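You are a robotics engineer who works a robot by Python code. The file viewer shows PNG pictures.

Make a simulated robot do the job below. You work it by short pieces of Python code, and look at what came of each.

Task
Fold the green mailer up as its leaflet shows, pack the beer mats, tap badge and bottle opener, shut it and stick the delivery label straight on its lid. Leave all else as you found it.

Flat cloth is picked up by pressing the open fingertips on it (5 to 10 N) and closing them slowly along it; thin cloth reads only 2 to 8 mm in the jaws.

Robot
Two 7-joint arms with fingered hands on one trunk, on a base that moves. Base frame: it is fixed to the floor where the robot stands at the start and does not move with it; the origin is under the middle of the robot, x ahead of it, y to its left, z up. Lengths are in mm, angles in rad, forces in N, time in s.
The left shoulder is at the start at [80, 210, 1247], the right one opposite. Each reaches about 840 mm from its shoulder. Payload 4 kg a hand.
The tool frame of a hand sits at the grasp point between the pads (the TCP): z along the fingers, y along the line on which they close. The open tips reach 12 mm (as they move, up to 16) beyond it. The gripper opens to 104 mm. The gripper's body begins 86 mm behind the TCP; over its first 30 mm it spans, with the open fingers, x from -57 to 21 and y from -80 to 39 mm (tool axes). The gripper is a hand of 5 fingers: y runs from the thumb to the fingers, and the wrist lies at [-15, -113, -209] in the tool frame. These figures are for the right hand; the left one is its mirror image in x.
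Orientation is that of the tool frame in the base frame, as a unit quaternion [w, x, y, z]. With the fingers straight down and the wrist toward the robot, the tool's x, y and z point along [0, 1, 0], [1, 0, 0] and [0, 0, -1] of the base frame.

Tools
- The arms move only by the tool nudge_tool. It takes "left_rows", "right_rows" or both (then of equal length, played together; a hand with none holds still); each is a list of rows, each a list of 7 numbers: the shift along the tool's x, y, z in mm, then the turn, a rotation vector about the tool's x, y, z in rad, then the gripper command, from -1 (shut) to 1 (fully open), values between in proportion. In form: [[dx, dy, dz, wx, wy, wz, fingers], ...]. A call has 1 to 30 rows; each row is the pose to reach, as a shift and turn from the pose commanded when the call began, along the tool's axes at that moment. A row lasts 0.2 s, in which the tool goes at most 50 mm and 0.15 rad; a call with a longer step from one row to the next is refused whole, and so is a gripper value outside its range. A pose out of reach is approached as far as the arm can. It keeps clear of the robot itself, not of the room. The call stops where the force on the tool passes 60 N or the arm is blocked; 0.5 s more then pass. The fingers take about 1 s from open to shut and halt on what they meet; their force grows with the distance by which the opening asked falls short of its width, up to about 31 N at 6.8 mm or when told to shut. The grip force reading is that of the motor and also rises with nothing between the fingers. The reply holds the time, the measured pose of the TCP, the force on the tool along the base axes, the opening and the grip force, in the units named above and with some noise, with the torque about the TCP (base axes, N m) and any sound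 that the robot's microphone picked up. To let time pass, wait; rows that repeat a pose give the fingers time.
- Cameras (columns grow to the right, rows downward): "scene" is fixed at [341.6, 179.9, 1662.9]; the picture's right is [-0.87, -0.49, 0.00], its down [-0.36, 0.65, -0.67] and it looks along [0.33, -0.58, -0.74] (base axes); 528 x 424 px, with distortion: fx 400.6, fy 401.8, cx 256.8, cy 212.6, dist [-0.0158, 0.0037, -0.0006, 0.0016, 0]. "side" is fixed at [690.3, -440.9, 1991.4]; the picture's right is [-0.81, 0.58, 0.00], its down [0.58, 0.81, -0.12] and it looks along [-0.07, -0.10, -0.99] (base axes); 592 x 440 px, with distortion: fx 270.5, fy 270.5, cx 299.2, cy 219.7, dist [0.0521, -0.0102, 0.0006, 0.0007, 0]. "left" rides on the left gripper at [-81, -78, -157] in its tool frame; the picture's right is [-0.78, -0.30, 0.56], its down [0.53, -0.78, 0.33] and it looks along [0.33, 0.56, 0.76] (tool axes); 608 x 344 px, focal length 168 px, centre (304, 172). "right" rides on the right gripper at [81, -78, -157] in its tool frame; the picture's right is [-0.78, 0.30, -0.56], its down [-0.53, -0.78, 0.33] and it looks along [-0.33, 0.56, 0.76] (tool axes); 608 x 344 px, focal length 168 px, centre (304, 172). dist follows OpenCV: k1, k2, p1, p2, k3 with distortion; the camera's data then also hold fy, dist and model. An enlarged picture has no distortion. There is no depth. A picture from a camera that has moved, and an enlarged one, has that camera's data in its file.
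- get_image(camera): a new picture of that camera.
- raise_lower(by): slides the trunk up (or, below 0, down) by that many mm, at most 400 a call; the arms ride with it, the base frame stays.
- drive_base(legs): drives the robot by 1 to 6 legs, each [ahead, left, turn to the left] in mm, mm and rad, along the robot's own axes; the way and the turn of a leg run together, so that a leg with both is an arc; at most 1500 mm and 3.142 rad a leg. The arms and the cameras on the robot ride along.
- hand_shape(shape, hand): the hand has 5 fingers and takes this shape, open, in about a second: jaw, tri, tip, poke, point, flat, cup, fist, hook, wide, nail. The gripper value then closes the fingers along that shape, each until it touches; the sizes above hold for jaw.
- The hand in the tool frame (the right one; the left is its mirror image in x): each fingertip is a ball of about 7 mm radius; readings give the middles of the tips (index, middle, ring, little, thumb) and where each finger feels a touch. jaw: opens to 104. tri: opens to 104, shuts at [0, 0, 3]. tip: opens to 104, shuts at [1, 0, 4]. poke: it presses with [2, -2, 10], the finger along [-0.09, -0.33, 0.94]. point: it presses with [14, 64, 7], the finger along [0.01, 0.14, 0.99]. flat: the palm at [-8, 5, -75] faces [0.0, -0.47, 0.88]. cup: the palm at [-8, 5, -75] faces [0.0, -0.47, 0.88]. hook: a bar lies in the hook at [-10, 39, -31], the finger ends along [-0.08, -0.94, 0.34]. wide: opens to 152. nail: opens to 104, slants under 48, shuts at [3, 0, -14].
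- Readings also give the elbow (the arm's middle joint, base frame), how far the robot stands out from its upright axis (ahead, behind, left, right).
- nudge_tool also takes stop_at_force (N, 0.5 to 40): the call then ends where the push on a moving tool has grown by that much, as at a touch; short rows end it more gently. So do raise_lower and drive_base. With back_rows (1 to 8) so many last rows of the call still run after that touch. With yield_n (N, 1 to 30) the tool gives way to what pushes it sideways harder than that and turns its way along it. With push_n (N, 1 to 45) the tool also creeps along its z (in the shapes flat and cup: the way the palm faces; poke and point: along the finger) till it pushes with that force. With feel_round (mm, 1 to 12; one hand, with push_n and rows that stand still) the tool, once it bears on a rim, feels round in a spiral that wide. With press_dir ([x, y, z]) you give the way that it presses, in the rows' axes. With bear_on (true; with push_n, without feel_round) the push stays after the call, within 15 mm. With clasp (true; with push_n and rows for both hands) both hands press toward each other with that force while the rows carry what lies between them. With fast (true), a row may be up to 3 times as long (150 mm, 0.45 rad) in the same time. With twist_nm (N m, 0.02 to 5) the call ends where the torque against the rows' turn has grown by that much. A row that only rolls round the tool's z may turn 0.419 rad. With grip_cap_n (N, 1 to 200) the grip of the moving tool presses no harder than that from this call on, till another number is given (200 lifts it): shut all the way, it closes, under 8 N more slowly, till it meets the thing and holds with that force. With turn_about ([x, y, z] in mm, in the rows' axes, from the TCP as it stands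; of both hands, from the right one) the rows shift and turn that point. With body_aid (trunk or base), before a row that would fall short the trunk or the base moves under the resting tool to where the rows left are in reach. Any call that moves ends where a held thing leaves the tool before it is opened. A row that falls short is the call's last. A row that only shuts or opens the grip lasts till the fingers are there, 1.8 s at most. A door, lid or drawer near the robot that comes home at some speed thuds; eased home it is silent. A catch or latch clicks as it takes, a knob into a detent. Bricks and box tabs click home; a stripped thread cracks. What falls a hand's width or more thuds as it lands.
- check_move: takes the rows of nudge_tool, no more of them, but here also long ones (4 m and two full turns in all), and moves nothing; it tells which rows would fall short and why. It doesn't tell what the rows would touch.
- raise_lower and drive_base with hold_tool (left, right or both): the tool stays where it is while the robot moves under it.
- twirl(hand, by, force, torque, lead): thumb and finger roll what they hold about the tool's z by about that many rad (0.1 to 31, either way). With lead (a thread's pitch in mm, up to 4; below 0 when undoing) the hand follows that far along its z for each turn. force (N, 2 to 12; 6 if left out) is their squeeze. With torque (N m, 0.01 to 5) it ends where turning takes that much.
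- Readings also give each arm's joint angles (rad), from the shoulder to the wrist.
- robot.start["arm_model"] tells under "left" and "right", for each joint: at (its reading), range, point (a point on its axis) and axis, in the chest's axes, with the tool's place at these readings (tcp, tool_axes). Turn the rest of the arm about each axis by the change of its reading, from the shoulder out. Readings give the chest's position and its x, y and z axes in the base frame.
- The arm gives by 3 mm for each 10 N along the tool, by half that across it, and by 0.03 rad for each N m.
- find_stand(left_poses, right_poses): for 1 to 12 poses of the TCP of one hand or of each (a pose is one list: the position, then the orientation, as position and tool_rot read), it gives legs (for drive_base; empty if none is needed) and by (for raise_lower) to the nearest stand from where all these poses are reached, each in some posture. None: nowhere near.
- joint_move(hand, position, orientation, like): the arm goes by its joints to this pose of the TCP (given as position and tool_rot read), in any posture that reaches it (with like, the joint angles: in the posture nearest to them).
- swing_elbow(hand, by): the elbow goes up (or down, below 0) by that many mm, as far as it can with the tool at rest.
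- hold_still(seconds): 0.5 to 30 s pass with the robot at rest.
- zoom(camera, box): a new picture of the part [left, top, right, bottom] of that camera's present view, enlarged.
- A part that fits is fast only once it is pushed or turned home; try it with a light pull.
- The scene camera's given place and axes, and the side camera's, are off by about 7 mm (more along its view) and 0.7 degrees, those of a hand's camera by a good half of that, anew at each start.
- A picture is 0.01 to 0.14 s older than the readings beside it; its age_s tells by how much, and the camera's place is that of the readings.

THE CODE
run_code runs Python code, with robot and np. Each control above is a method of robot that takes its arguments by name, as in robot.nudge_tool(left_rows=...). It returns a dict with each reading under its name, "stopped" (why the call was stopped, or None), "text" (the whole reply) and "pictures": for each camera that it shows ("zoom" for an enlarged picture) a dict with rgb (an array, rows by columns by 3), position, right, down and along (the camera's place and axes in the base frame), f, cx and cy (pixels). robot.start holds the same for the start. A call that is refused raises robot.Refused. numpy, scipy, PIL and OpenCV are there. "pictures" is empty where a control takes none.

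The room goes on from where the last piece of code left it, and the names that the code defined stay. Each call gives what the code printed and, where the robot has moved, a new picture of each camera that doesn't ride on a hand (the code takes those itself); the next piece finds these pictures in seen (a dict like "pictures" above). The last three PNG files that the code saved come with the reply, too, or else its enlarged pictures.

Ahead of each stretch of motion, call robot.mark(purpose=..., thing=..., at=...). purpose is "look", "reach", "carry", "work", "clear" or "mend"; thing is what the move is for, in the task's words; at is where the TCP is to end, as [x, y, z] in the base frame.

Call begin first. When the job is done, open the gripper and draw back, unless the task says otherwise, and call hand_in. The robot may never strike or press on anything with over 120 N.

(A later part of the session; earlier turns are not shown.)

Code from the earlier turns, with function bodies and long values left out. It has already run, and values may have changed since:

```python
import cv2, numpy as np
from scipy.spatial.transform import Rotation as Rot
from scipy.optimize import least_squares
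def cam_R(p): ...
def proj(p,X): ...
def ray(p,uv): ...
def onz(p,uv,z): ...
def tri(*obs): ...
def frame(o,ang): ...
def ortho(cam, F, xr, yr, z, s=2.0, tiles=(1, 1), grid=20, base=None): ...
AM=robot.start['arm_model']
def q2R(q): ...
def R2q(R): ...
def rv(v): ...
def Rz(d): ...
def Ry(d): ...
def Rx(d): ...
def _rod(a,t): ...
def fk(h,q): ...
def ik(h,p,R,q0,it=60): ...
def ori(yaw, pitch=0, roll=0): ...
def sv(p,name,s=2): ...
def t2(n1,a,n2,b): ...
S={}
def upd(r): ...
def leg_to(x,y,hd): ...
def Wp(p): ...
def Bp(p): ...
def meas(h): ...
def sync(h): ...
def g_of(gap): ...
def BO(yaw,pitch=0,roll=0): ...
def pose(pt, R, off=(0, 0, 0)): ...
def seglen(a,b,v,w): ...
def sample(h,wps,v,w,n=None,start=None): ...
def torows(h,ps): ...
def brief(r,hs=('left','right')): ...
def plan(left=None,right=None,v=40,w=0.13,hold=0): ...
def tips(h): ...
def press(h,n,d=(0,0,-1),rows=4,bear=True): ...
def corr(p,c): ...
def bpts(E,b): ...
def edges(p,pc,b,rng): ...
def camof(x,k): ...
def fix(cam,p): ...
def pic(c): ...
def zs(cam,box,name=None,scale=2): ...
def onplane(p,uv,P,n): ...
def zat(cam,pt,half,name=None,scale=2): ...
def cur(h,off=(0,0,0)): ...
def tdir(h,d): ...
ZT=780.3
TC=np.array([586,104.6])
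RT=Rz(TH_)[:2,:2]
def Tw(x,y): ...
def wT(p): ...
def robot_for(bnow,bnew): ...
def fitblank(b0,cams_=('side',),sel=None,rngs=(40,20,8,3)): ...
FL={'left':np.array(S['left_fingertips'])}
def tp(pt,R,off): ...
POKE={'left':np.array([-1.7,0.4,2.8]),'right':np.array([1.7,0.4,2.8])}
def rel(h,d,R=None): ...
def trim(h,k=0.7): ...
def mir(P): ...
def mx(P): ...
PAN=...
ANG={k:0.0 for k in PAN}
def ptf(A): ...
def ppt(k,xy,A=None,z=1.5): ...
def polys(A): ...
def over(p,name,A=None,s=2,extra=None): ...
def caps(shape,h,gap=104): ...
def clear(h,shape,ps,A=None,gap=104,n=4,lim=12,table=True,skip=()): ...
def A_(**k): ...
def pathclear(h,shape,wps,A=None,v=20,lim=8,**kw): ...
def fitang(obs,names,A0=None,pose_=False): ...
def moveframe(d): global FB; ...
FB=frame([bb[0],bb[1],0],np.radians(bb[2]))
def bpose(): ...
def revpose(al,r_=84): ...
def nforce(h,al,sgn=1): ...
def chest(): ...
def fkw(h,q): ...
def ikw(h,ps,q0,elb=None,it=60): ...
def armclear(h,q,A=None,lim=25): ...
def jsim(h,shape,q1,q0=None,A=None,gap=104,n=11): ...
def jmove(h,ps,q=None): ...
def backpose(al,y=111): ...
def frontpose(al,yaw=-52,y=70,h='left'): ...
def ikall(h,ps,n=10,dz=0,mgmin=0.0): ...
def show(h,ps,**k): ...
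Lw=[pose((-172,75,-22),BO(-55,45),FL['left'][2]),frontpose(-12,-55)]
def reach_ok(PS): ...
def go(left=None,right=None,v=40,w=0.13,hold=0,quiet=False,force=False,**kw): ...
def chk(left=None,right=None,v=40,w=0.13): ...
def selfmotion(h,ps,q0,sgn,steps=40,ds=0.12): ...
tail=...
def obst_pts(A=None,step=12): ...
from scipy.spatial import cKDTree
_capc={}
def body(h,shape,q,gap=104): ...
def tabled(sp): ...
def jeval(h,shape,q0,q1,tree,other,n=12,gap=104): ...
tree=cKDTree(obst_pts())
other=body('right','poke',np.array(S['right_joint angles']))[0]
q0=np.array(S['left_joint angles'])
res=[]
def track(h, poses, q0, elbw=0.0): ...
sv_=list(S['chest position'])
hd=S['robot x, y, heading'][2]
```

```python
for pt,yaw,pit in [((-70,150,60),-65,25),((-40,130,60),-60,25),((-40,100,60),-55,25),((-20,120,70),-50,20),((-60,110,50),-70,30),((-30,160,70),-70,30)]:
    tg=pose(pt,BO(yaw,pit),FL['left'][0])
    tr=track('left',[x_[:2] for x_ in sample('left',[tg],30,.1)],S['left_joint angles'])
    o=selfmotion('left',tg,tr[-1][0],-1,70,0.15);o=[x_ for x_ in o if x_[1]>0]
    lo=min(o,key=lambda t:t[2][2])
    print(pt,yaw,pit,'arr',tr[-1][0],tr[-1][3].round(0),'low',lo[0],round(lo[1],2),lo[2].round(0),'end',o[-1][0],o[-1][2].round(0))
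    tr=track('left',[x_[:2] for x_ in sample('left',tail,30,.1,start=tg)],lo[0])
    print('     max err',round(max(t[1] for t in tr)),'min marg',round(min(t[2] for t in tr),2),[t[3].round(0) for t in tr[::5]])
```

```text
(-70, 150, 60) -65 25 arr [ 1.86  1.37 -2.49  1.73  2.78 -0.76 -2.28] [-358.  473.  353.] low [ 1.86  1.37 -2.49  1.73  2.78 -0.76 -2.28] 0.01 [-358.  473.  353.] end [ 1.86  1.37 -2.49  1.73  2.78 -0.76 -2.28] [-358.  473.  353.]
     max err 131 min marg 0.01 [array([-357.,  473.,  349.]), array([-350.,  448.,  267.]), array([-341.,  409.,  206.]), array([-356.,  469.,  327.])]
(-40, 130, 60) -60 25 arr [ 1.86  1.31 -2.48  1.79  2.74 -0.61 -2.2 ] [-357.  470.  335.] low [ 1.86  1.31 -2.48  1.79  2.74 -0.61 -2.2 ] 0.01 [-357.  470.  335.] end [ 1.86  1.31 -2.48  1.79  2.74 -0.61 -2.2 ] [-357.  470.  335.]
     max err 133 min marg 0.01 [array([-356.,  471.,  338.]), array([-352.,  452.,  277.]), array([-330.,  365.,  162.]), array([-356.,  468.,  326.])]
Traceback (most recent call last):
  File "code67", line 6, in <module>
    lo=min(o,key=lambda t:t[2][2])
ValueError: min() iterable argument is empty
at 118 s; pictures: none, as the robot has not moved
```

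```python
sv_=list(S['chest position'])
for back in (110,140):
    q=np.array(S['left_joint angles'])
    for s_ in np.linspace(0,back,6):
        S['chest position']=[sv_[0]-s_*np.cos(hd),sv_[1]-s_*np.sin(hd),sv_[2]];q=track('left',[meas('left')],q)[0][0]
    o=[x_ for x_ in selfmotion('left',meas('left'),q,-1,60,0.15) if x_[1]>0]
    for zt in (125,100):
        lo=min(o,key=lambda t:abs(t[2][2]-zt));print(back,lo[0],lo[2].round(0))
        tr=track('left',[x_[:2] for x_ in sample('left',tail,25,.1)],lo[0])
        for t in tr[::3]: print('     ',t[0],round(t[1]),round(t[2],2),t[3].round(0))
    show('right',pose((12,0,9),BO(70,15),POKE['right']),n=3)
S['chest position']=sv_
```

```text
110 [ 1.79  0.45 -1.39  1.21  1.7  -1.75 -1.88] [-427.  314.  126.]
      [ 1.79  0.14 -1.    1.32  1.32 -1.98 -1.89] 0 0.03 [-407.  221.  100.]
      [ 0.58 -0.26  0.35  1.55  1.29 -1.91 -1.95] 0 0.1 [-464.  138.  113.]
      [ 0.51 -0.58  0.31  1.64  1.47 -1.65 -2.09] 0 0.36 [-544.  105.  159.]
      [ 0.45 -0.44  0.27  1.31  1.52 -1.58 -2.27] 0 0.43 [-518.  129.  136.]
      [ 0.44 -0.49  0.22  1.57  1.48 -1.49 -2.05] 0 0.51 [-531.  127.  144.]
      [ 0.38 -0.44  0.17  1.94  1.18 -1.43 -1.58] 0 0.58 [-523.  141.  136.]
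      [ 0.28 -0.23  0.07  2.03  0.79 -1.51 -1.19] 0 0.5 [-471.  170.  111.]
110 [ 1.37  0.23 -0.61  1.21  1.32 -2.01 -1.89] [-383.  244.  102.]
      [ 1.69  0.12 -0.87  1.32  1.29 -2.   -1.89] 0 0.01 [-402.  215.   99.]
      [ 0.58 -0.26  0.35  1.55  1.29 -1.91 -1.95] 0 0.1 [-464.  138.  113.]
      [ 0.51 -0.58  0.31  1.64  1.47 -1.65 -2.09] 0 0.36 [-544.  105.  159.]
      [ 0.45 -0.44  0.27  1.31  1.52 -1.58 -2.27] 0 0.43 [-518.  129.  136.]
      [ 0.44 -0.49  0.22  1.57  1.48 -1.49 -2.05] 0 0.51 [-531.  127.  144.]
      [ 0.38 -0.44  0.17  1.94  1.18 -1.43 -1.58] 0 0.58 [-523.  141.  136.]
      [ 0.28 -0.23  0.07  2.03  0.79 -1.51 -1.19] 0 0.5 [-471.  170.  111.]
right [13. -2. 12.] 
     [-0.01  0.38 -0.3   1.37  0.87 -1.23 -1.04] 0.78 [-311. -237.  114.]
     [-0.59  0.41  0.52  1.37  0.64 -1.38 -1.2 ] 0.63 [-322. -166.  117.]
140 [ 1.58  0.45 -1.2   1.14  1.68 -1.73 -1.87] [-429.  318.  125.]
      [ 1.71  0.27 -1.13  1.25  1.49 -1.81 -1.85] 0 0.16 [-440.  263.  107.]
      [ 1.34 -0.19 -0.31  1.51  1.12 -1.99 -1.97] 0 0.02 [-442.  121.  108.]
      [ 0.92 -0.48  0.09  1.63  1.26 -1.79 -2.08] 0 0.22 [-515.   72.  142.]
      [ 0.8  -0.36  0.07  1.29  1.36 -1.66 -2.24] 0 0.35 [-506.  107.  125.]
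      [ 0.75 -0.41  0.01  1.54  1.34 -1.58 -2.02] 0 0.43 [-519.  104.  131.]
      [ 0.68 -0.34 -0.09  1.88  1.08 -1.5  -1.57] 0 0.51 [-513.  124.  123.]
      [ 0.57 -0.13 -0.22  1.95  0.74 -1.53 -1.18] 0 0.48 [-468.  168.  103.]
140 [ 1.03  0.27 -0.28  1.14  1.27 -1.99 -1.89] [-386.  248.  104.]
      [ 1.18  0.16 -0.39  1.25  1.27 -1.96 -1.88] 0 0.05 [-410.  223.   99.]
      [ 1.09 -0.18 -0.12  1.51  1.18 -1.94 -1.95] 0 0.06 [-455.  130.  107.]
      [ 0.83 -0.49  0.13  1.63  1.3  -1.75 -2.07] 0 0.26 [-526.   80.  143.]
      [ 0.73 -0.37  0.1   1.29  1.39 -1.63 -2.24] 0 0.37 [-511.  112.  125.]
      [ 0.7  -0.41  0.04  1.54  1.36 -1.56 -2.01] 0 0.45 [-524.  110.  131.]
      [ 0.63 -0.34 -0.05  1.88  1.09 -1.49 -1.56] 0 0.52 [-516.  129.  123.]
      [ 0.52 -0.13 -0.18  1.95  0.75 -1.53 -1.18] 0 0.48 [-468.  170.  103.]
right [13. -2. 12.] 
     [-0.03  0.48 -0.27  1.24  0.9  -1.21 -1.07] 0.8 [-314. -234.  124.]
     [ 0.1   0.5  -0.47  1.24 -2.17  1.16  2.11] 0.7 [-309. -254.  128.]
     [-0.46  0.49  0.39  1.24  0.66 -1.35 -1.22] 0.65 [-324. -169.  126.]
at 118 s; pictures: none, as the robot has not moved
```

```python
robot.mark(purpose='mend',thing='green mailer front wall',at=frontpose(-12,-55)[0].tolist())
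r=upd(robot.drive_base(legs=[[-120,0,0]],hold_tool='both'));brief(r);print(S['left_joint angles'])
r=upd(robot.swing_elbow(hand='left',by=float(115-Bp(S['left_elbow'])[2])));brief(r);print(S['left_joint angles'])
sync('left');sync('right')
bb=fitblank(bpose(),('side',),sel=lambda q:q[0]<75,rngs=(10,5,3));print(bpose())
tail=[pose((-180,85,35),BO(-55,40),FL['left'][2]),pose((-172,75,-22),BO(-55,45),FL['left'][2])]+[frontpose(a,-55) for a in (-12,0,30,60,90,130)]
chk(tail,v=25)
chk(right=[pose((12,0,20),BO(78,15),POKE['right']),pose((12,0,5),BO(78,15),POKE['right'])])
```

```text
left B [-127.1  227.1  -21.9] err [-1.2 -2.3  2. ] rot err 0.002 F [-0.1 -0.3 -0.5] gap 0.4 gf 0.2 elb [-379.  470.  280.]
right B [ 2.1 -6.8 20.1] err [-2.5 -0.8  1.4] rot err 0.004 F [-0.3  0.8  0.8] gap 0.0 gf 0.0 elb [-354. -140.  120.]
[1.506, 1.121, -2.278, 1.201, 2.85, -1.204, -2.316]
left B [-127.1  226.7  -21.5] err [-1.2 -2.7  2.4] rot err 0.003 F [-0.2  1.1  0.1] gap 0.4 gf 0.0 elb [-419.  293.  117.]
right B [ 1.6 -6.8 20.5] err [-3.  -0.9  1.8] rot err 0.004 F [ 0.1  0.1 -0.1] gap 0.0 gf 0.0 elb [-354. -140.  120.]
[1.672, 0.37, -1.171, 1.197, 1.585, -1.819, -1.869]
fit [603.48  -7.71 -13.35   1.01] [61] 0.37
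[601.19  -6.2  -14.43   1.01]
left hand would fall short: row 5, 6, 7, 8, 9, 10, 11, 12, 13, 14 (row 5: joint 1, 3, 5 at its end (1 is at the shoulder); short by 27.0 mm and 0.07 rad; another posture of the arm reaches the last pose; with body_aid the robot looks for a place from which the rows are in reach)
OK
at 123 s; pictures: scene, side, 322_zoom.png
```

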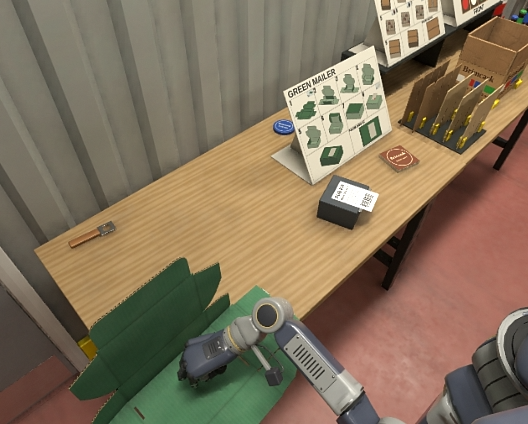

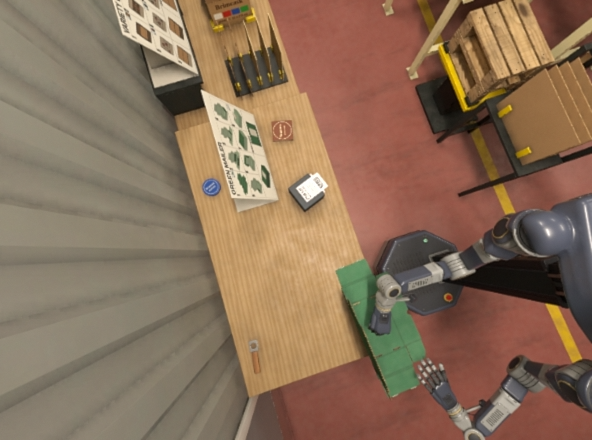

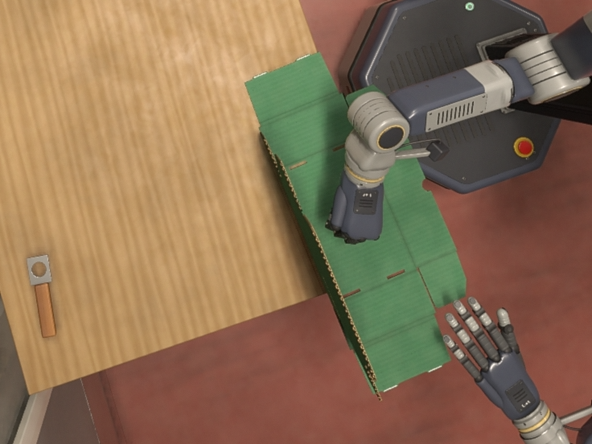

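```python
q0=np.array(S['left_joint angles']);other=body('right','poke',np.array(S['right_joint angles']))[0];res=[]
for tgt in [((-195,95,35),-57,42),((-190,95,10),-57,44),((-185,90,-22),-55,45),((-200,110,0),-57,45)]:
    tg=pose(tgt[0],BO(tgt[1],tgt[2]),FL['left'][2])
    qs=ikw('left',tg,[0.9,-0.45,0.1,1.6,1.3,-1.8,-2.08])[0]
    for sg in(1,-1):
        for q,m,e in selfmotion('left',tg,qs,sg,20,0.15)[::2]:
            if m>0.08: res.append((jeval('left','flat',q0,q,tree,other),tgt,q,m,e))
res.sort(key=lambda r_:-min(r_[0][0],20)+0.1*r_[0][1])
for r_ in res[:14]: print(np.round(r_[0]),r_[1],r_[2],round(r_[3],2),r_[4].round(0))
```

```text
[ 39.  95.   0. 281.] ((-195, 95, 35), -57, 42) [ 0.73 -0.5   0.28  1.6   1.35 -1.84 -2.12] 0.17 [-519.   90.  146.]
[ 15.  65.   0. 241.] ((-190, 95, 10), -57, 44) [ 0.95 -0.42  0.17  1.45  1.23 -1.92 -2.23] 0.09 [-481.   82.  134.]
[ 36. 118.   0. 319.] ((-195, 95, 35), -57, 42) [ 0.5  -0.54  0.36  1.6   1.47 -1.72 -2.1 ] 0.29 [-547.  115.  152.]
[ 16.  83.   0. 277.] ((-200, 110, 0), -57, 45) [ 0.65 -0.41  0.36  1.36  1.36 -1.86 -2.24] 0.15 [-505.  113.  131.]
[ 15.  88.   0. 274.] ((-190, 95, 10), -57, 44) [ 0.72 -0.44  0.26  1.45  1.35 -1.82 -2.2 ] 0.19 [-508.  100.  137.]
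[ 20. 142.   0. 361.] ((-195, 95, 35), -57, 42) [ 0.27 -0.59  0.42  1.6   1.6  -1.59 -2.09] 0.41 [-572.  147.  160.]
[ 16. 112.   0. 312.] ((-190, 95, 10), -57, 44) [ 0.49 -0.48  0.35  1.45  1.47 -1.72 -2.18] 0.29 [-533.  123.  141.]
[ 12. 109.   0. 317.] ((-200, 110, 0), -57, 45) [ 0.42 -0.45  0.45  1.36  1.49 -1.76 -2.23] 0.25 [-530.  134.  137.]
[ 10. 136.   0. 355.] ((-190, 95, 10), -57, 44) [ 0.26 -0.52  0.42  1.45  1.61 -1.6  -2.18] 0.41 [-556.  152.  148.]
[  9. 135.   0. 362.] ((-200, 110, 0), -57, 45) [ 0.19 -0.5   0.5   1.36  1.63 -1.64 -2.23] 0.37 [-553.  162.  145.]
[ 10. 165.   0. 407.] ((-195, 95, 35), -57, 42) [ 0.06 -0.65  0.46  1.6   1.74 -1.45 -2.11] 0.5 [-592.  184.  171.]
[ 10. 165.   0. 407.] ((-195, 95, 35), -57, 42) [ 0.06 -0.65  0.46  1.6   1.74 -1.45 -2.11] 0.5 [-592.  184.  171.]
[ -2.  54.   0. 238.] ((-185, 90, -22), -55, 45) [ 1.04 -0.39  0.12  1.29  1.18 -1.88 -2.34] 0.13 [-467.   84.  129.]
[ -4.  77.   0. 269.] ((-185, 90, -22), -55, 45) [ 0.8  -0.4   0.21  1.29  1.31 -1.79 -2.31] 0.22 [-492.  100.  131.]
at 123 s; pictures: none, as the robot has not moved
```

```python
FB=frame([bb[0],bb[1],0],np.radians(bb[2]))
RH=BO(76,15)
robot.mark(purpose='reach',thing='green mailer front wall',at=frontpose(-12,-55)[0].tolist())
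tg=pose((-195,95,35),BO(-57,42),FL['left'][2])
r=jmove('left',tg,res[0][2]);trim('left',1)
r=go(right=[pose((12,5,18),RH,POKE['right'])],v=20,quiet=True);trim('right',1)
r=go(right=[pose((12,5,3),RH,POKE['right'])],v=5,stop_at_force=3,quiet=True)
r=press('right',22);print(tips('right')[0])
Lw=[pose((-175,78,-22),BO(-55,45),FL['left'][2]),frontpose(-12,-55)]
pathclear('left','flat',Lw)
chk(Lw+[frontpose(a,-55) for a in range(0,131,10)],v=25)
over(zat('side',(0,0,50),90),'a.png');over(pic('left'),'b.png');over(pic('right'),'c.png')
```

```text
Traceback (most recent call last):
  File "code71", line 6, in <module>
    r=jmove('left',tg,res[0][2]);trim('left',1)
  File "code56", line 7, in jmove
    r=upd(robot.joint_move(hand=h,position=[float(v) for v in ps[0]],orientation=R2q(ps[1]),**kw));CMD[h]=(np.array(ps[0]),ps[1]);brief(r,(h,));return r
          ~~~~~~~~~~~~~~~~^^^^^^^^^^^^^^^^^^^^^^^^^^^^^^^^^^^^^^^^^^^^^^^^^^^^^^^^^^^^^^^^^^^^^^^
Refused: it found no way there; nothing moved
at 123 s; pictures: scene, side
```

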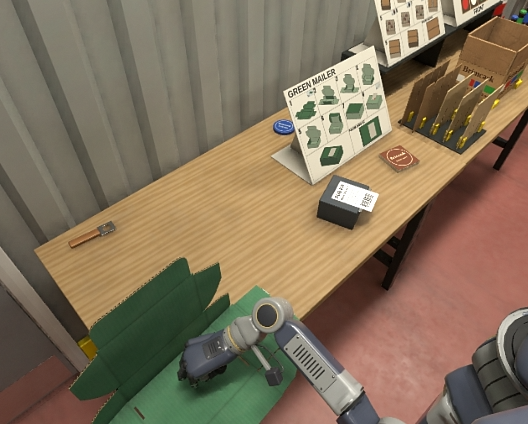

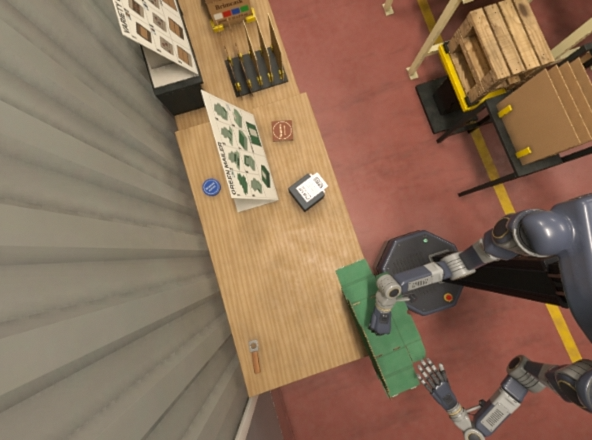

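```python
done=False
for r_ in [x_ for x_ in res if x_[0][0]>=14][1:]:
    tgt=r_[1];tg=pose(tgt[0],BO(tgt[1],tgt[2]),FL['left'][2])
    try:
        r=jmove('left',tg,r_[2]);done=True;print(r_[1],r_[2],S['left_joint angles']);break
    except robot.Refused as e: print(r_[1],r_[2],e)
```

```text
((-190, 95, 10), -57, 44) [ 0.95 -0.42  0.17  1.45  1.23 -1.92 -2.23] it found no way there; nothing moved
((-195, 95, 35), -57, 42) [ 0.5  -0.54  0.36  1.6   1.47 -1.72 -2.1 ] it found no way there; nothing moved
left B [-256.5  134.3  -84.7] err [-1.  -0.4  1.1] rot err 0.004 F [-0.   0.1  0.3] gap 0.4 gf 0.3 elb [-515.  117.  133.]
((-200, 110, 0), -57, 45) [ 0.65 -0.41  0.36  1.36  1.36 -1.86 -2.24] [0.616, -0.435, 0.367, 1.374, 1.4, -1.822, -2.248]
at 126 s; pictures: scene, side
```

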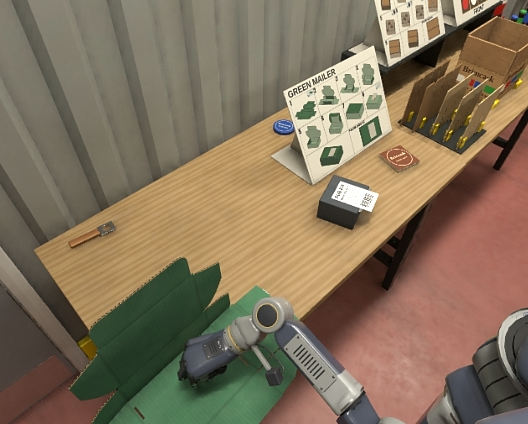

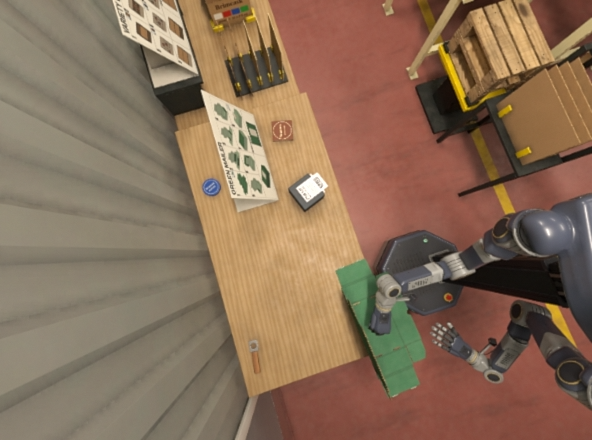

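```python
trim('left',1)
RH=BO(76,15)
r=go(right=[pose((12,5,18),RH,POKE['right'])],v=20,quiet=True);trim('right',1)
r=go(right=[pose((12,5,3),RH,POKE['right'])],v=5,stop_at_force=3,quiet=True)
r=press('right',22);print(tips('right')[0])
Lw=[pose((-178,85,-22),BO(-55,45),FL['left'][2]),frontpose(-12,-55)]
pathclear('left','flat',Lw)
chk(Lw+[frontpose(a,-55) for a in range(0,131,10)],v=25)
over(zat('side',(0,0,50),90),'a.png');over(pic('left'),'b.png');over(pic('right'),'c.png')
```

```text
right B [13.2  2.9 12.3] err [-0.2 -0.   0.7] rot err 0.022 F [-1.7 -1.6 22. ] gap 0.0 gf 0.1 elb [-309. -120.  141.]
  > left_mean force: [-0.04, -0.03, -0.05]
  > right_mean force: [-1.24, -0.65, 16.3]
  > right_still pressing with: 22
  > right_touch: [[5.2, 3.3, 11.0], -, -, -, -]
  > right joints allow a turn about the tool's z of: [4.014, -1.92]
[11.14  5.32  9.27]
4 [-190.   93. -105.] F:6(mid1)
OK
at 129 s; pictures: scene, side, a.png, b.png, c.png
```

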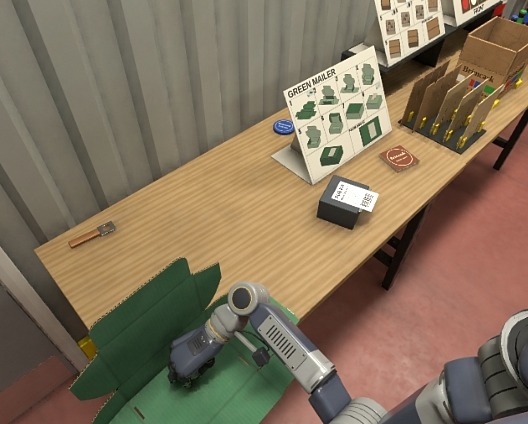

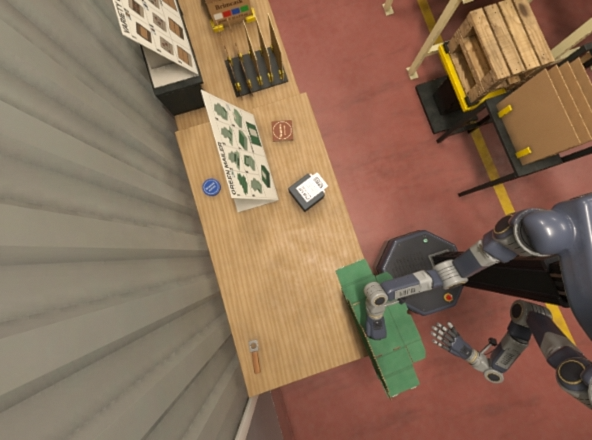

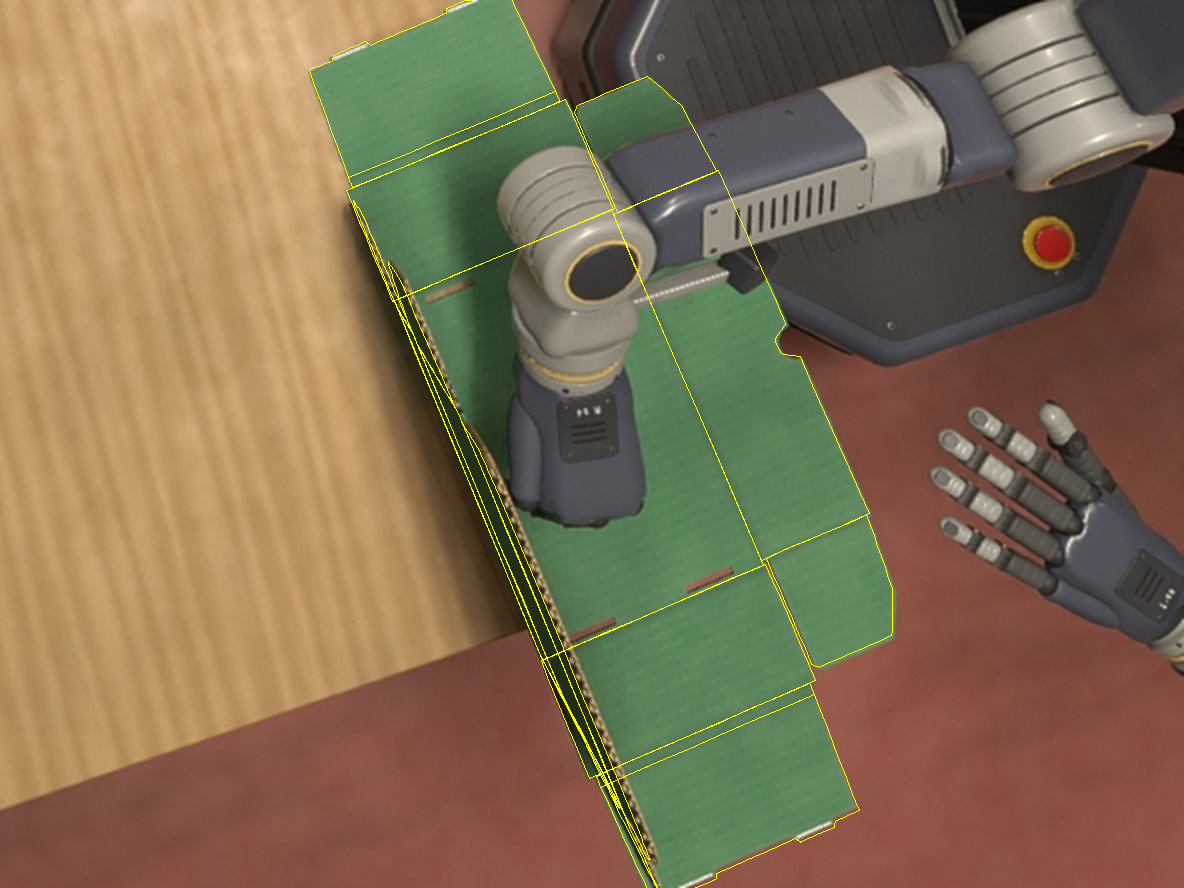

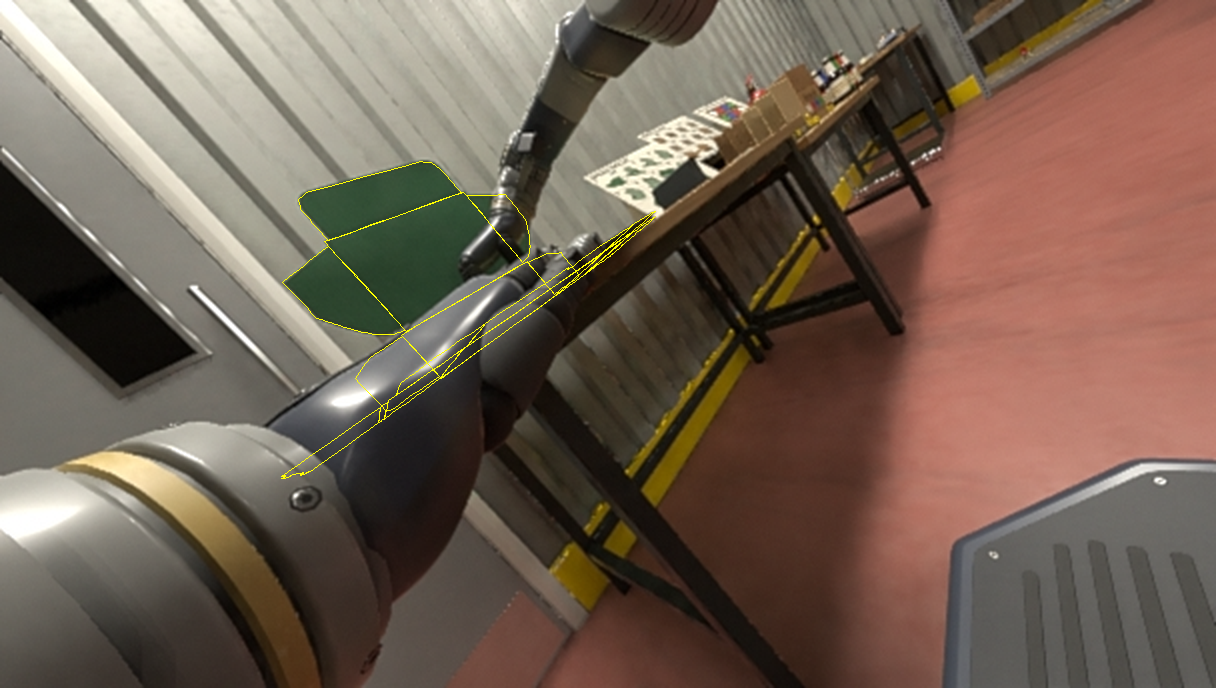

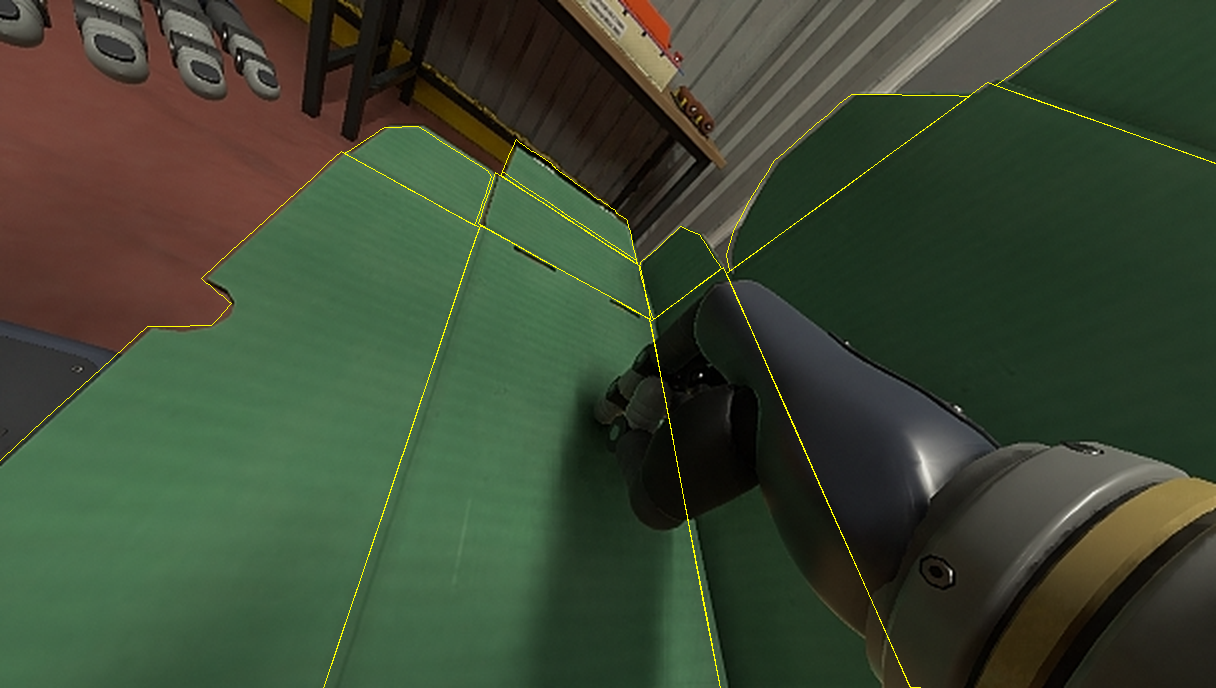

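```python
fp=lambda a: frontpose(a,-52,60)
robot.mark(purpose='reach',thing='green mailer front wall',at=fp(-12)[0].tolist())
r=go([pose((-178,80,-22),BO(-54,45),FL['left'][2]),fp(-12)],v=25,quiet=True)
print(r['stopped'],tips('left')[2])
robot.mark(purpose='work',thing='green mailer front wall',at=fp(130)[0].tolist())
r=go([fp(a) for a in range(0,131,10)],v=11,hold=3)
print(tips('left'))
pr_=pic('right');over(pr_,'c.png',A_(F=127));psd=zat('side',(0,0,50),70);over(psd,'a.png',A_(F=127))
```

```text
None [-132.42   60.03  -18.79]
left B [-124.5  112.    14.5] err [1.8 0.7 2.6] rot err 0.024 F [-1.4 -0.6  4.3] gap 0.4 gf 0.0 elb [-495.  186.  115.]
  > left_mean force: [-2.28, 0.37, 3.03]
  > left_touch: [-, -, [35.6, 105.9, -25.4], -, -]
  > right_mean force: [-1.69, -1.88, 21.06]
  > right_still pressing with: 22
  > right_touch: [[5.2, 4.0, 9.5], -, -, -, -]
  > left joints allow a turn about the tool's z of: [1.047, -1.047]
[[ -78.92   33.51   55.28]
 [ -56.08   38.28   55.09]
 [ -43.67   57.63   60.43]
 [ -40.09   91.35   66.05]
 [-128.17   49.24   70.6 ]]
at 136 s; pictures: scene, side, c.png, a.png
```

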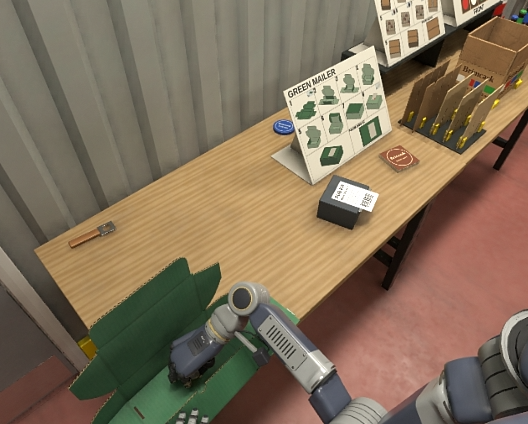

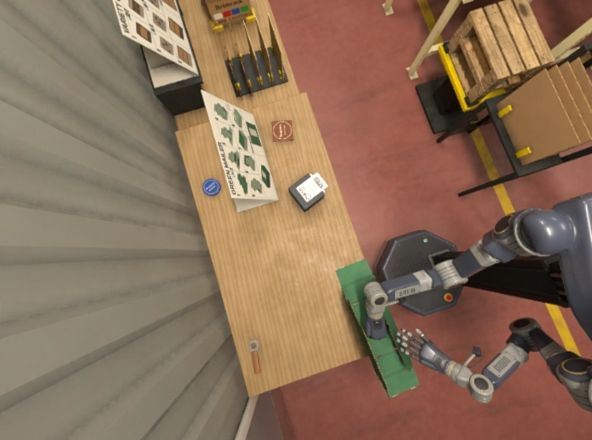

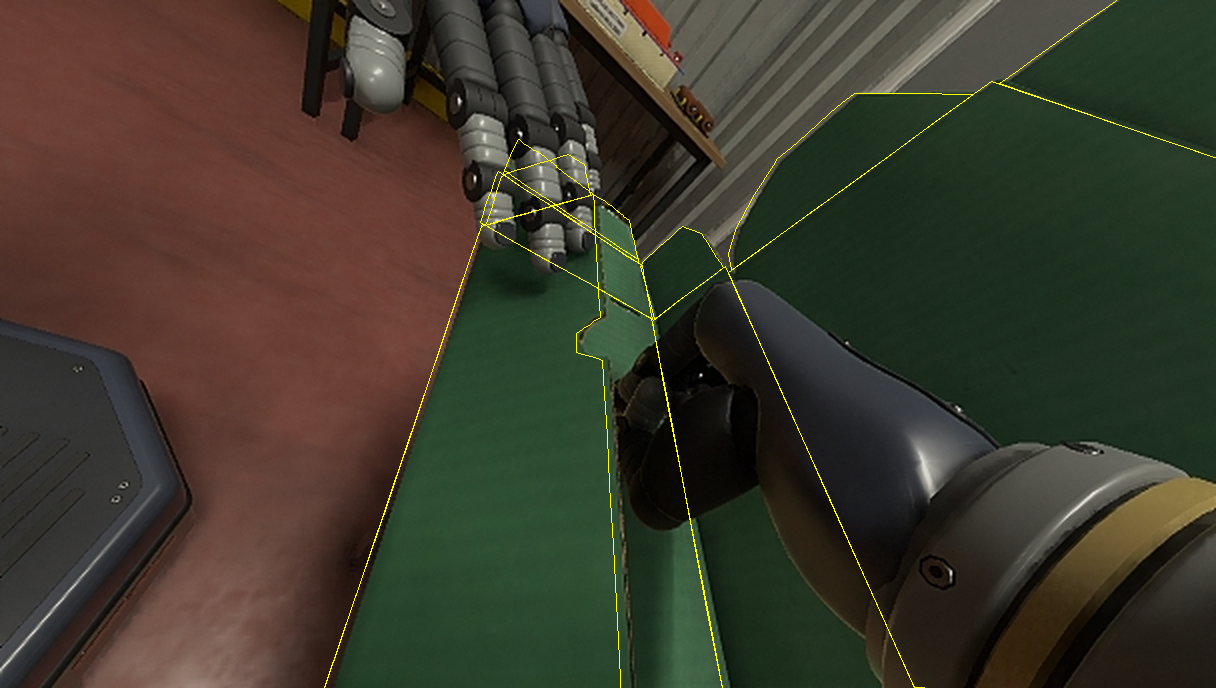

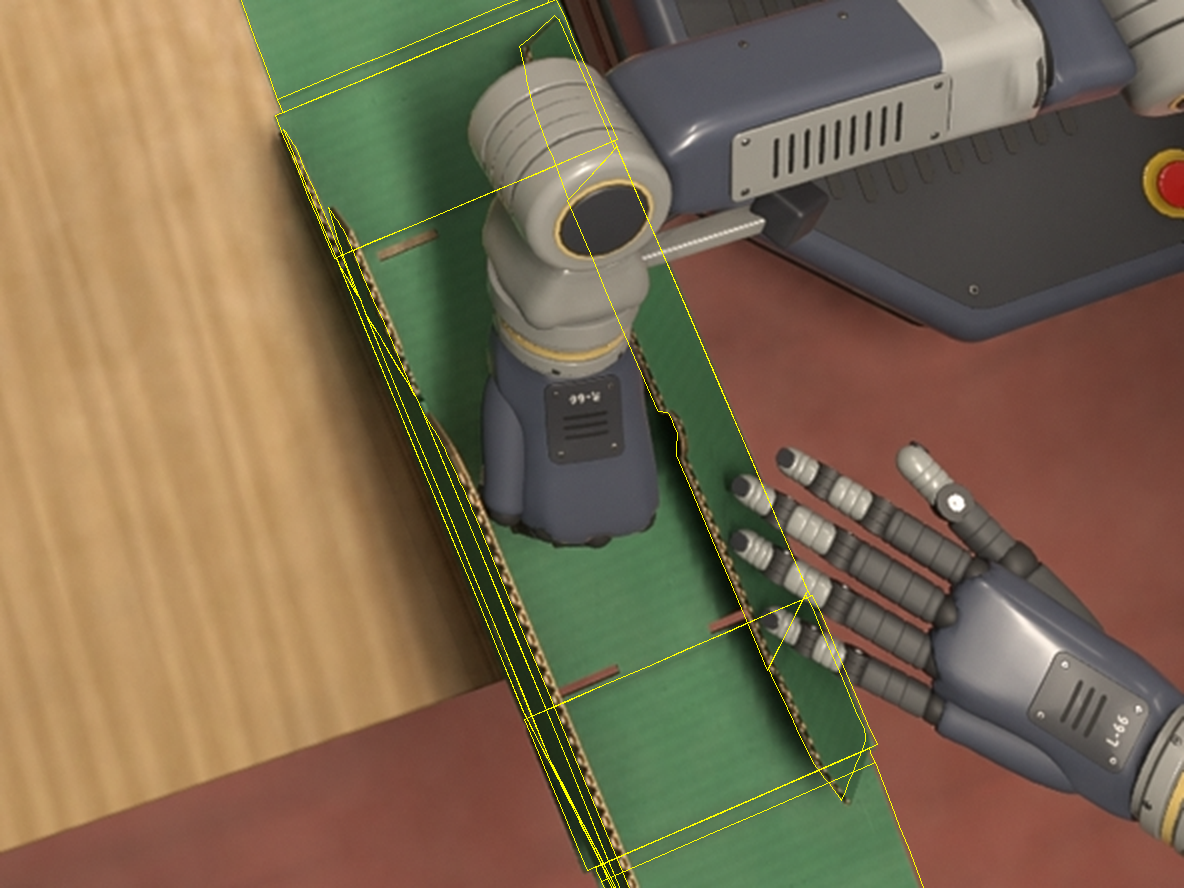

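```python
def mind(h,shape,ps,A,k,gap=104):
    key=(h,shape,gap,'full')
    if key not in _capc: _capc[key]=caps(shape,h,gap)
    Sx,nm=_capc[key];P=(Sx[:,:3]@ps[1].T+ps[0]-[FB[0][0],FB[0][1],ZT])@FB[1];T=ptf(A);L=(P-T[k][1])@T[k][0];poly=np.array(PAN[k][1],np.float32)
    m=np.abs(L[:,2])<70
    if not m.any(): return 99
    d2=np.array([max(0,-cv2.pointPolygonTest(poly,(float(q[0]),float(q[1])),True)) for q in L[m]])
    return (np.hypot(d2,np.maximum(0,np.abs(L[m,2]-1.5)-1.5))-Sx[m,3]).min()
def settle(h,shape,pt,n,R,off,A,k,gap=104,back=35):
    # slide the hand from 'back' mm out along -n till it touches panel k
    s_=back
    while s_>-15:
        d=mind(h,shape,pose(np.array(pt)+s_*np.array(n),R,off),A,k,gap)
        if d<0.3: break
        s_-=max(0.4,0.8*d)
    return pose(np.array(pt)+s_*np.array(n),R,off)
def earpose(k,be,extra=0):
    sy=1 if k[2]=='L' else -1;h='left' if sy>0 else 'right';sx=1 if k[1]=='F' else -1
    A=A_(**{k:max(be,0)});b_=np.radians(max(be,0));n=np.array([-sx*np.cos(b_),sy*np.sin(b_),0])
    if sx>0: yaw=np.interp(be,[0,60,120],[-38,-65,-92]);r_=np.interp(be,[0,60,120],[40,48,56]);off=FL[h][1]
    else: yaw=np.interp(be,[0,60,120],[-72,-72,-64]);r_=np.interp(be,[0,50,120],[58,58,62]);off=FL[h][0]
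    pt=ppt(k,(-sx*(76.5+38),sy*(115.3+r_)),A);R=BO(sy*yaw,24)
    p,R=settle(h,'flat',pt,n,R,off,A,k)
    return p+FB[1]@n*(extra-min(be,0)),R
ANG['F']=88
robot.mark(purpose='clear',thing='green mailer front wall',at=fp(75)[0].tolist())
r=go([fp(a) for a in (115,100,85,72)],v=25,hold=1)
pr_=pic('right');over(pr_,'c.png');psd=zat('side',(0,0,50),70);over(psd,'a.png')
for k in('eFL','eBL'):
    for be in (-10,0,30,60,90,105,122): 
        ps=earpose(k,be);print(k,be,Bp(ps[0]+ps[1]@FL['left'][1]).round(0),clear('left','flat',ps,A_(**{k:max(be,0)}),lim=15))
chk([earpose('eFL',be) for be in (-10,0,20,40,60,80,100,122)],v=20)
```

```text
left B [-169.4   96.5  -15.1] err [ 3.2  1.3 -1.2] rot err 0.007 F [ 0.6 -0.2 -0.5] gap 0.4 gf 0.0 elb [-563.  164.  151.]
  > right_still pressing with: 22
  > right_touch: [[5.0, 4.9, 11.4], -, -, -, -]
  > left joints allow a turn about the tool's z of: [1.571, -0.175]
eFL -10 [-102.  155.   40.] eFL:10(ring2)
eFL 0 [-92. 155.  40.] eFL:0(ring2)
eFL 30 [-63. 158.  40.] eFL:0(mid2)
eFL 60 [-41. 147.  41.] eFL:0(mid2)
eFL 90 [-26. 124.  41.] eFL:0(mid2)
eFL 105 [-23. 110.  41.] eFL:0(mid2)
eFL 122 [-25.  95.  41.] eFL:0(idx2)
eBL -10 [128. 170.  39.] eBL:10(idx1)
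eBL 0 [118. 170.  39.] eBL:0(idx1)
eBL 30 [ 82. 166.  41.] eBL:0(idx2)
eBL 60 [ 57. 149.  42.] eBL:0(idx2)
eBL 90 [ 44. 124.  42.] eBL:0(mid2)
eBL 105 [ 41. 114.  42.] eBL:0(mid2)
eBL 122 [ 40. 101.  42.] eBL:0(mid2) eFL:14(th0)
OK
at 137 s; pictures: scene, side, c.png, a.png
```

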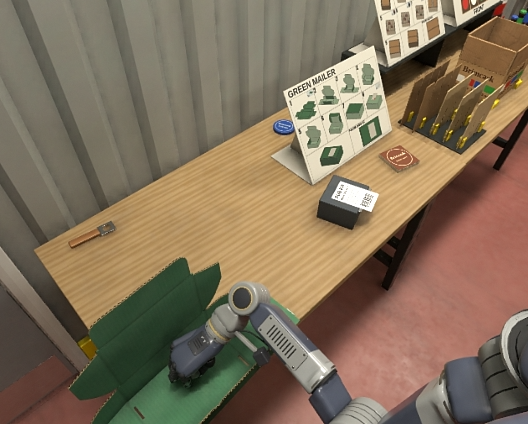

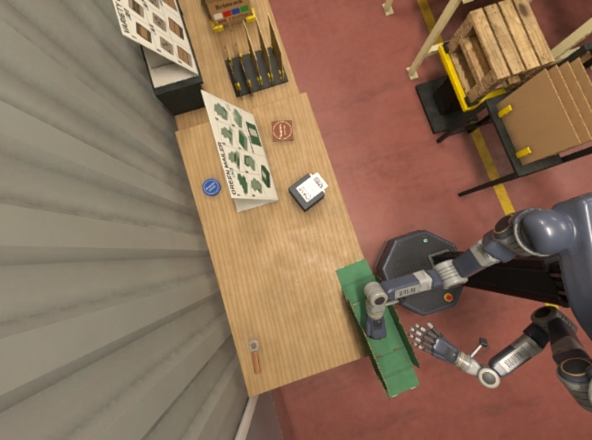

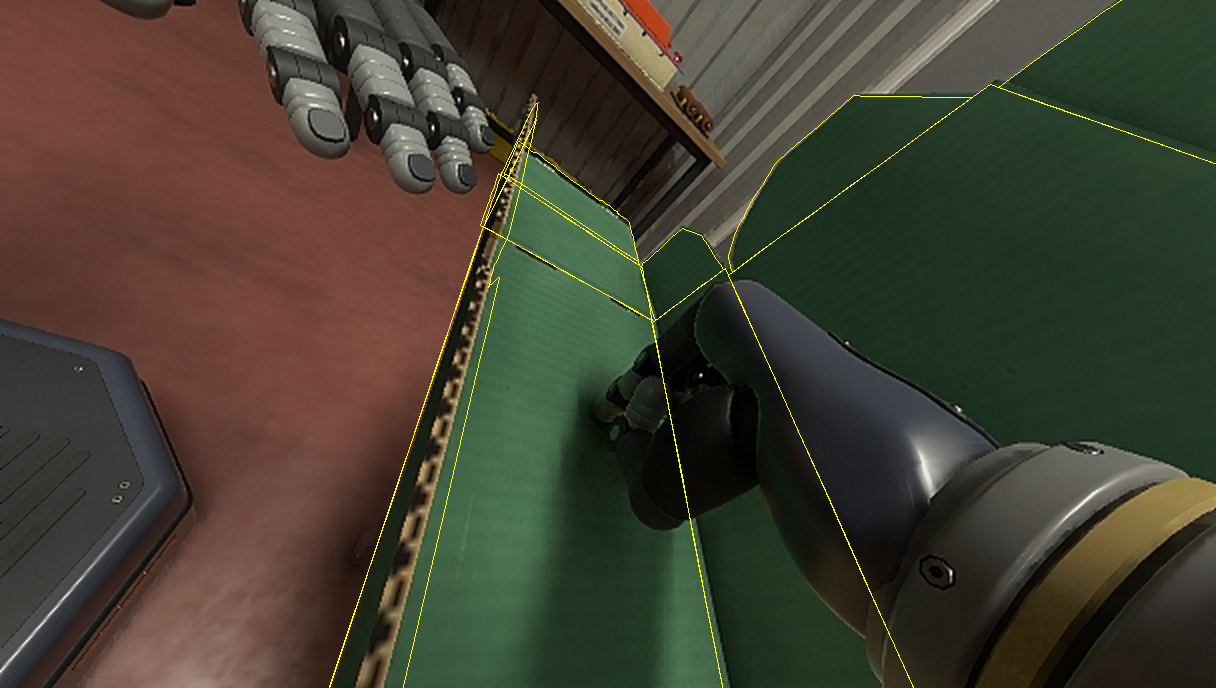

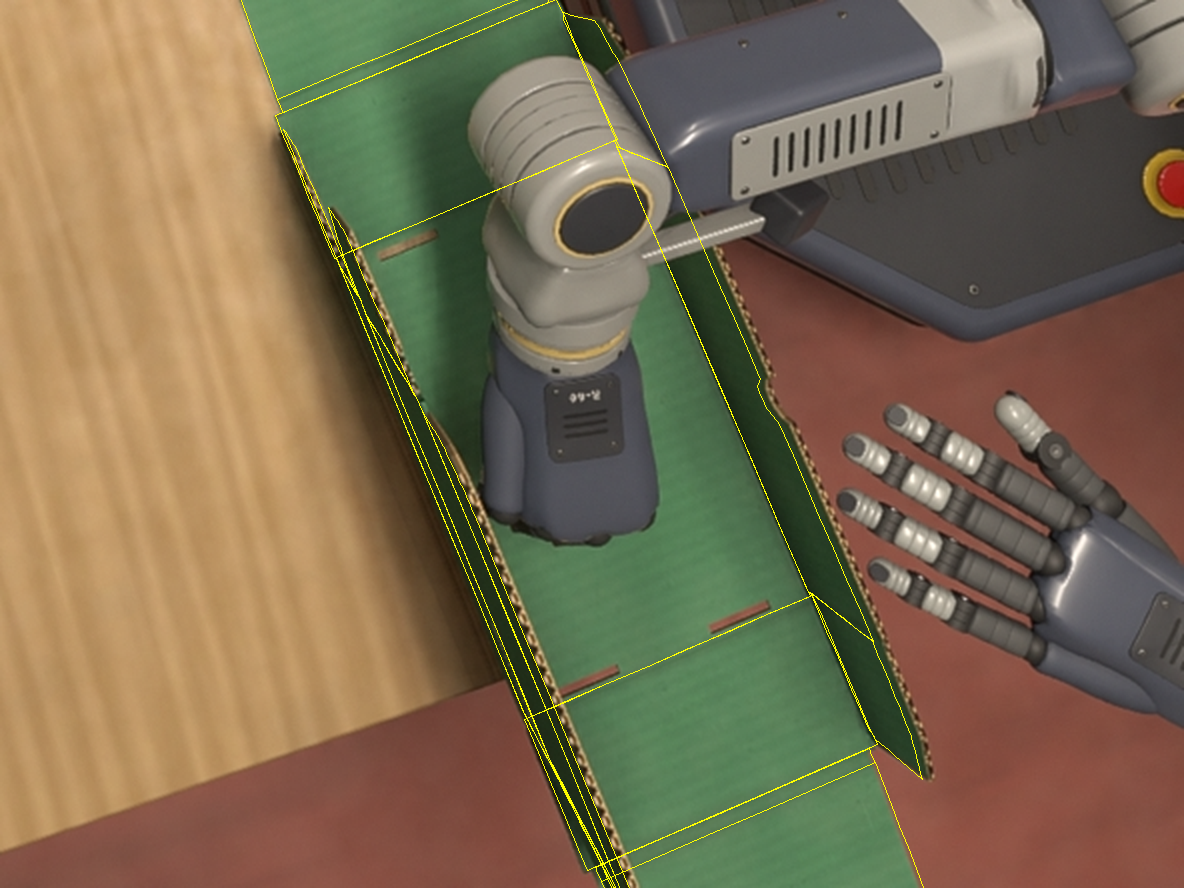

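```python
ANG['F']=86;trim('left')
E=[earpose('eFL',be) for be in (-10,0,15,30,45,60,75,90,105,121)]
pathclear('left','flat',E[:1])
robot.mark(purpose='reach',thing='green mailer front-left ear',at=E[0][0].tolist())
r=go(E[:1],v=35,quiet=True)
robot.mark(purpose='work',thing='green mailer front-left ear',at=E[-1][0].tolist())
r=go(E[1:],v=16,hold=2)
over(zat('side',(-30,110,40),40),'a.png',A_(eFL=120))
robot.mark(purpose='clear',thing='green mailer front-left ear',at=earpose('eFL',60,10)[0].tolist())
r=go([earpose('eFL',be) for be in (100,80)]+[pose((-15,175,42),BO(-75,24),FL['left'][1])],v=30)
psd=zat('side',(-30,110,40),40);over(psd,'b.png',A_(eFL=80));over(pic('right'),'c.png',A_(eFL=80));print(S['left_joint angles'])
```

```text
left B [-36.4 182.  -19.8] err [-2.7 -1.8 -1. ] rot err 0.006 F [0.2 2.4 0.3] gap 0.4 gf 0.0 elb [-274.  220.  127.]
  > left_mean force: [0.82, 1.75, 0.27]
  > left_touch: [[-16.0, 103.9, -22.8], -, -, -, -]
  > right_mean force: [-6.06, -5.11, 23.46]
  > right_still pressing with: 22
  > right_touch: [[4.0, 5.8, 11.8], -, -, -, -]
  > left joints allow a turn about the tool's z of: [1.571, -5.411]
left B [-51.6 256.6 -20.7] err [-3.2 -1.  -1. ] rot err 0.006 F [ 0.5 -0.2  1.6] gap 0.4 gf 0.0 elb [-296.  223.  119.]
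  > right_still pressing with: 22
  > right_touch: [[3.9, 5.5, 11.0], -, -, -, -]
  > left joints allow a turn about the tool's z of: [1.745, -3.316]
[0.415, 0.412, 0.483, 1.159, 0.798, -1.998, -1.885]
at 142 s; pictures: scene, side, a.png, b.png, c.png
```

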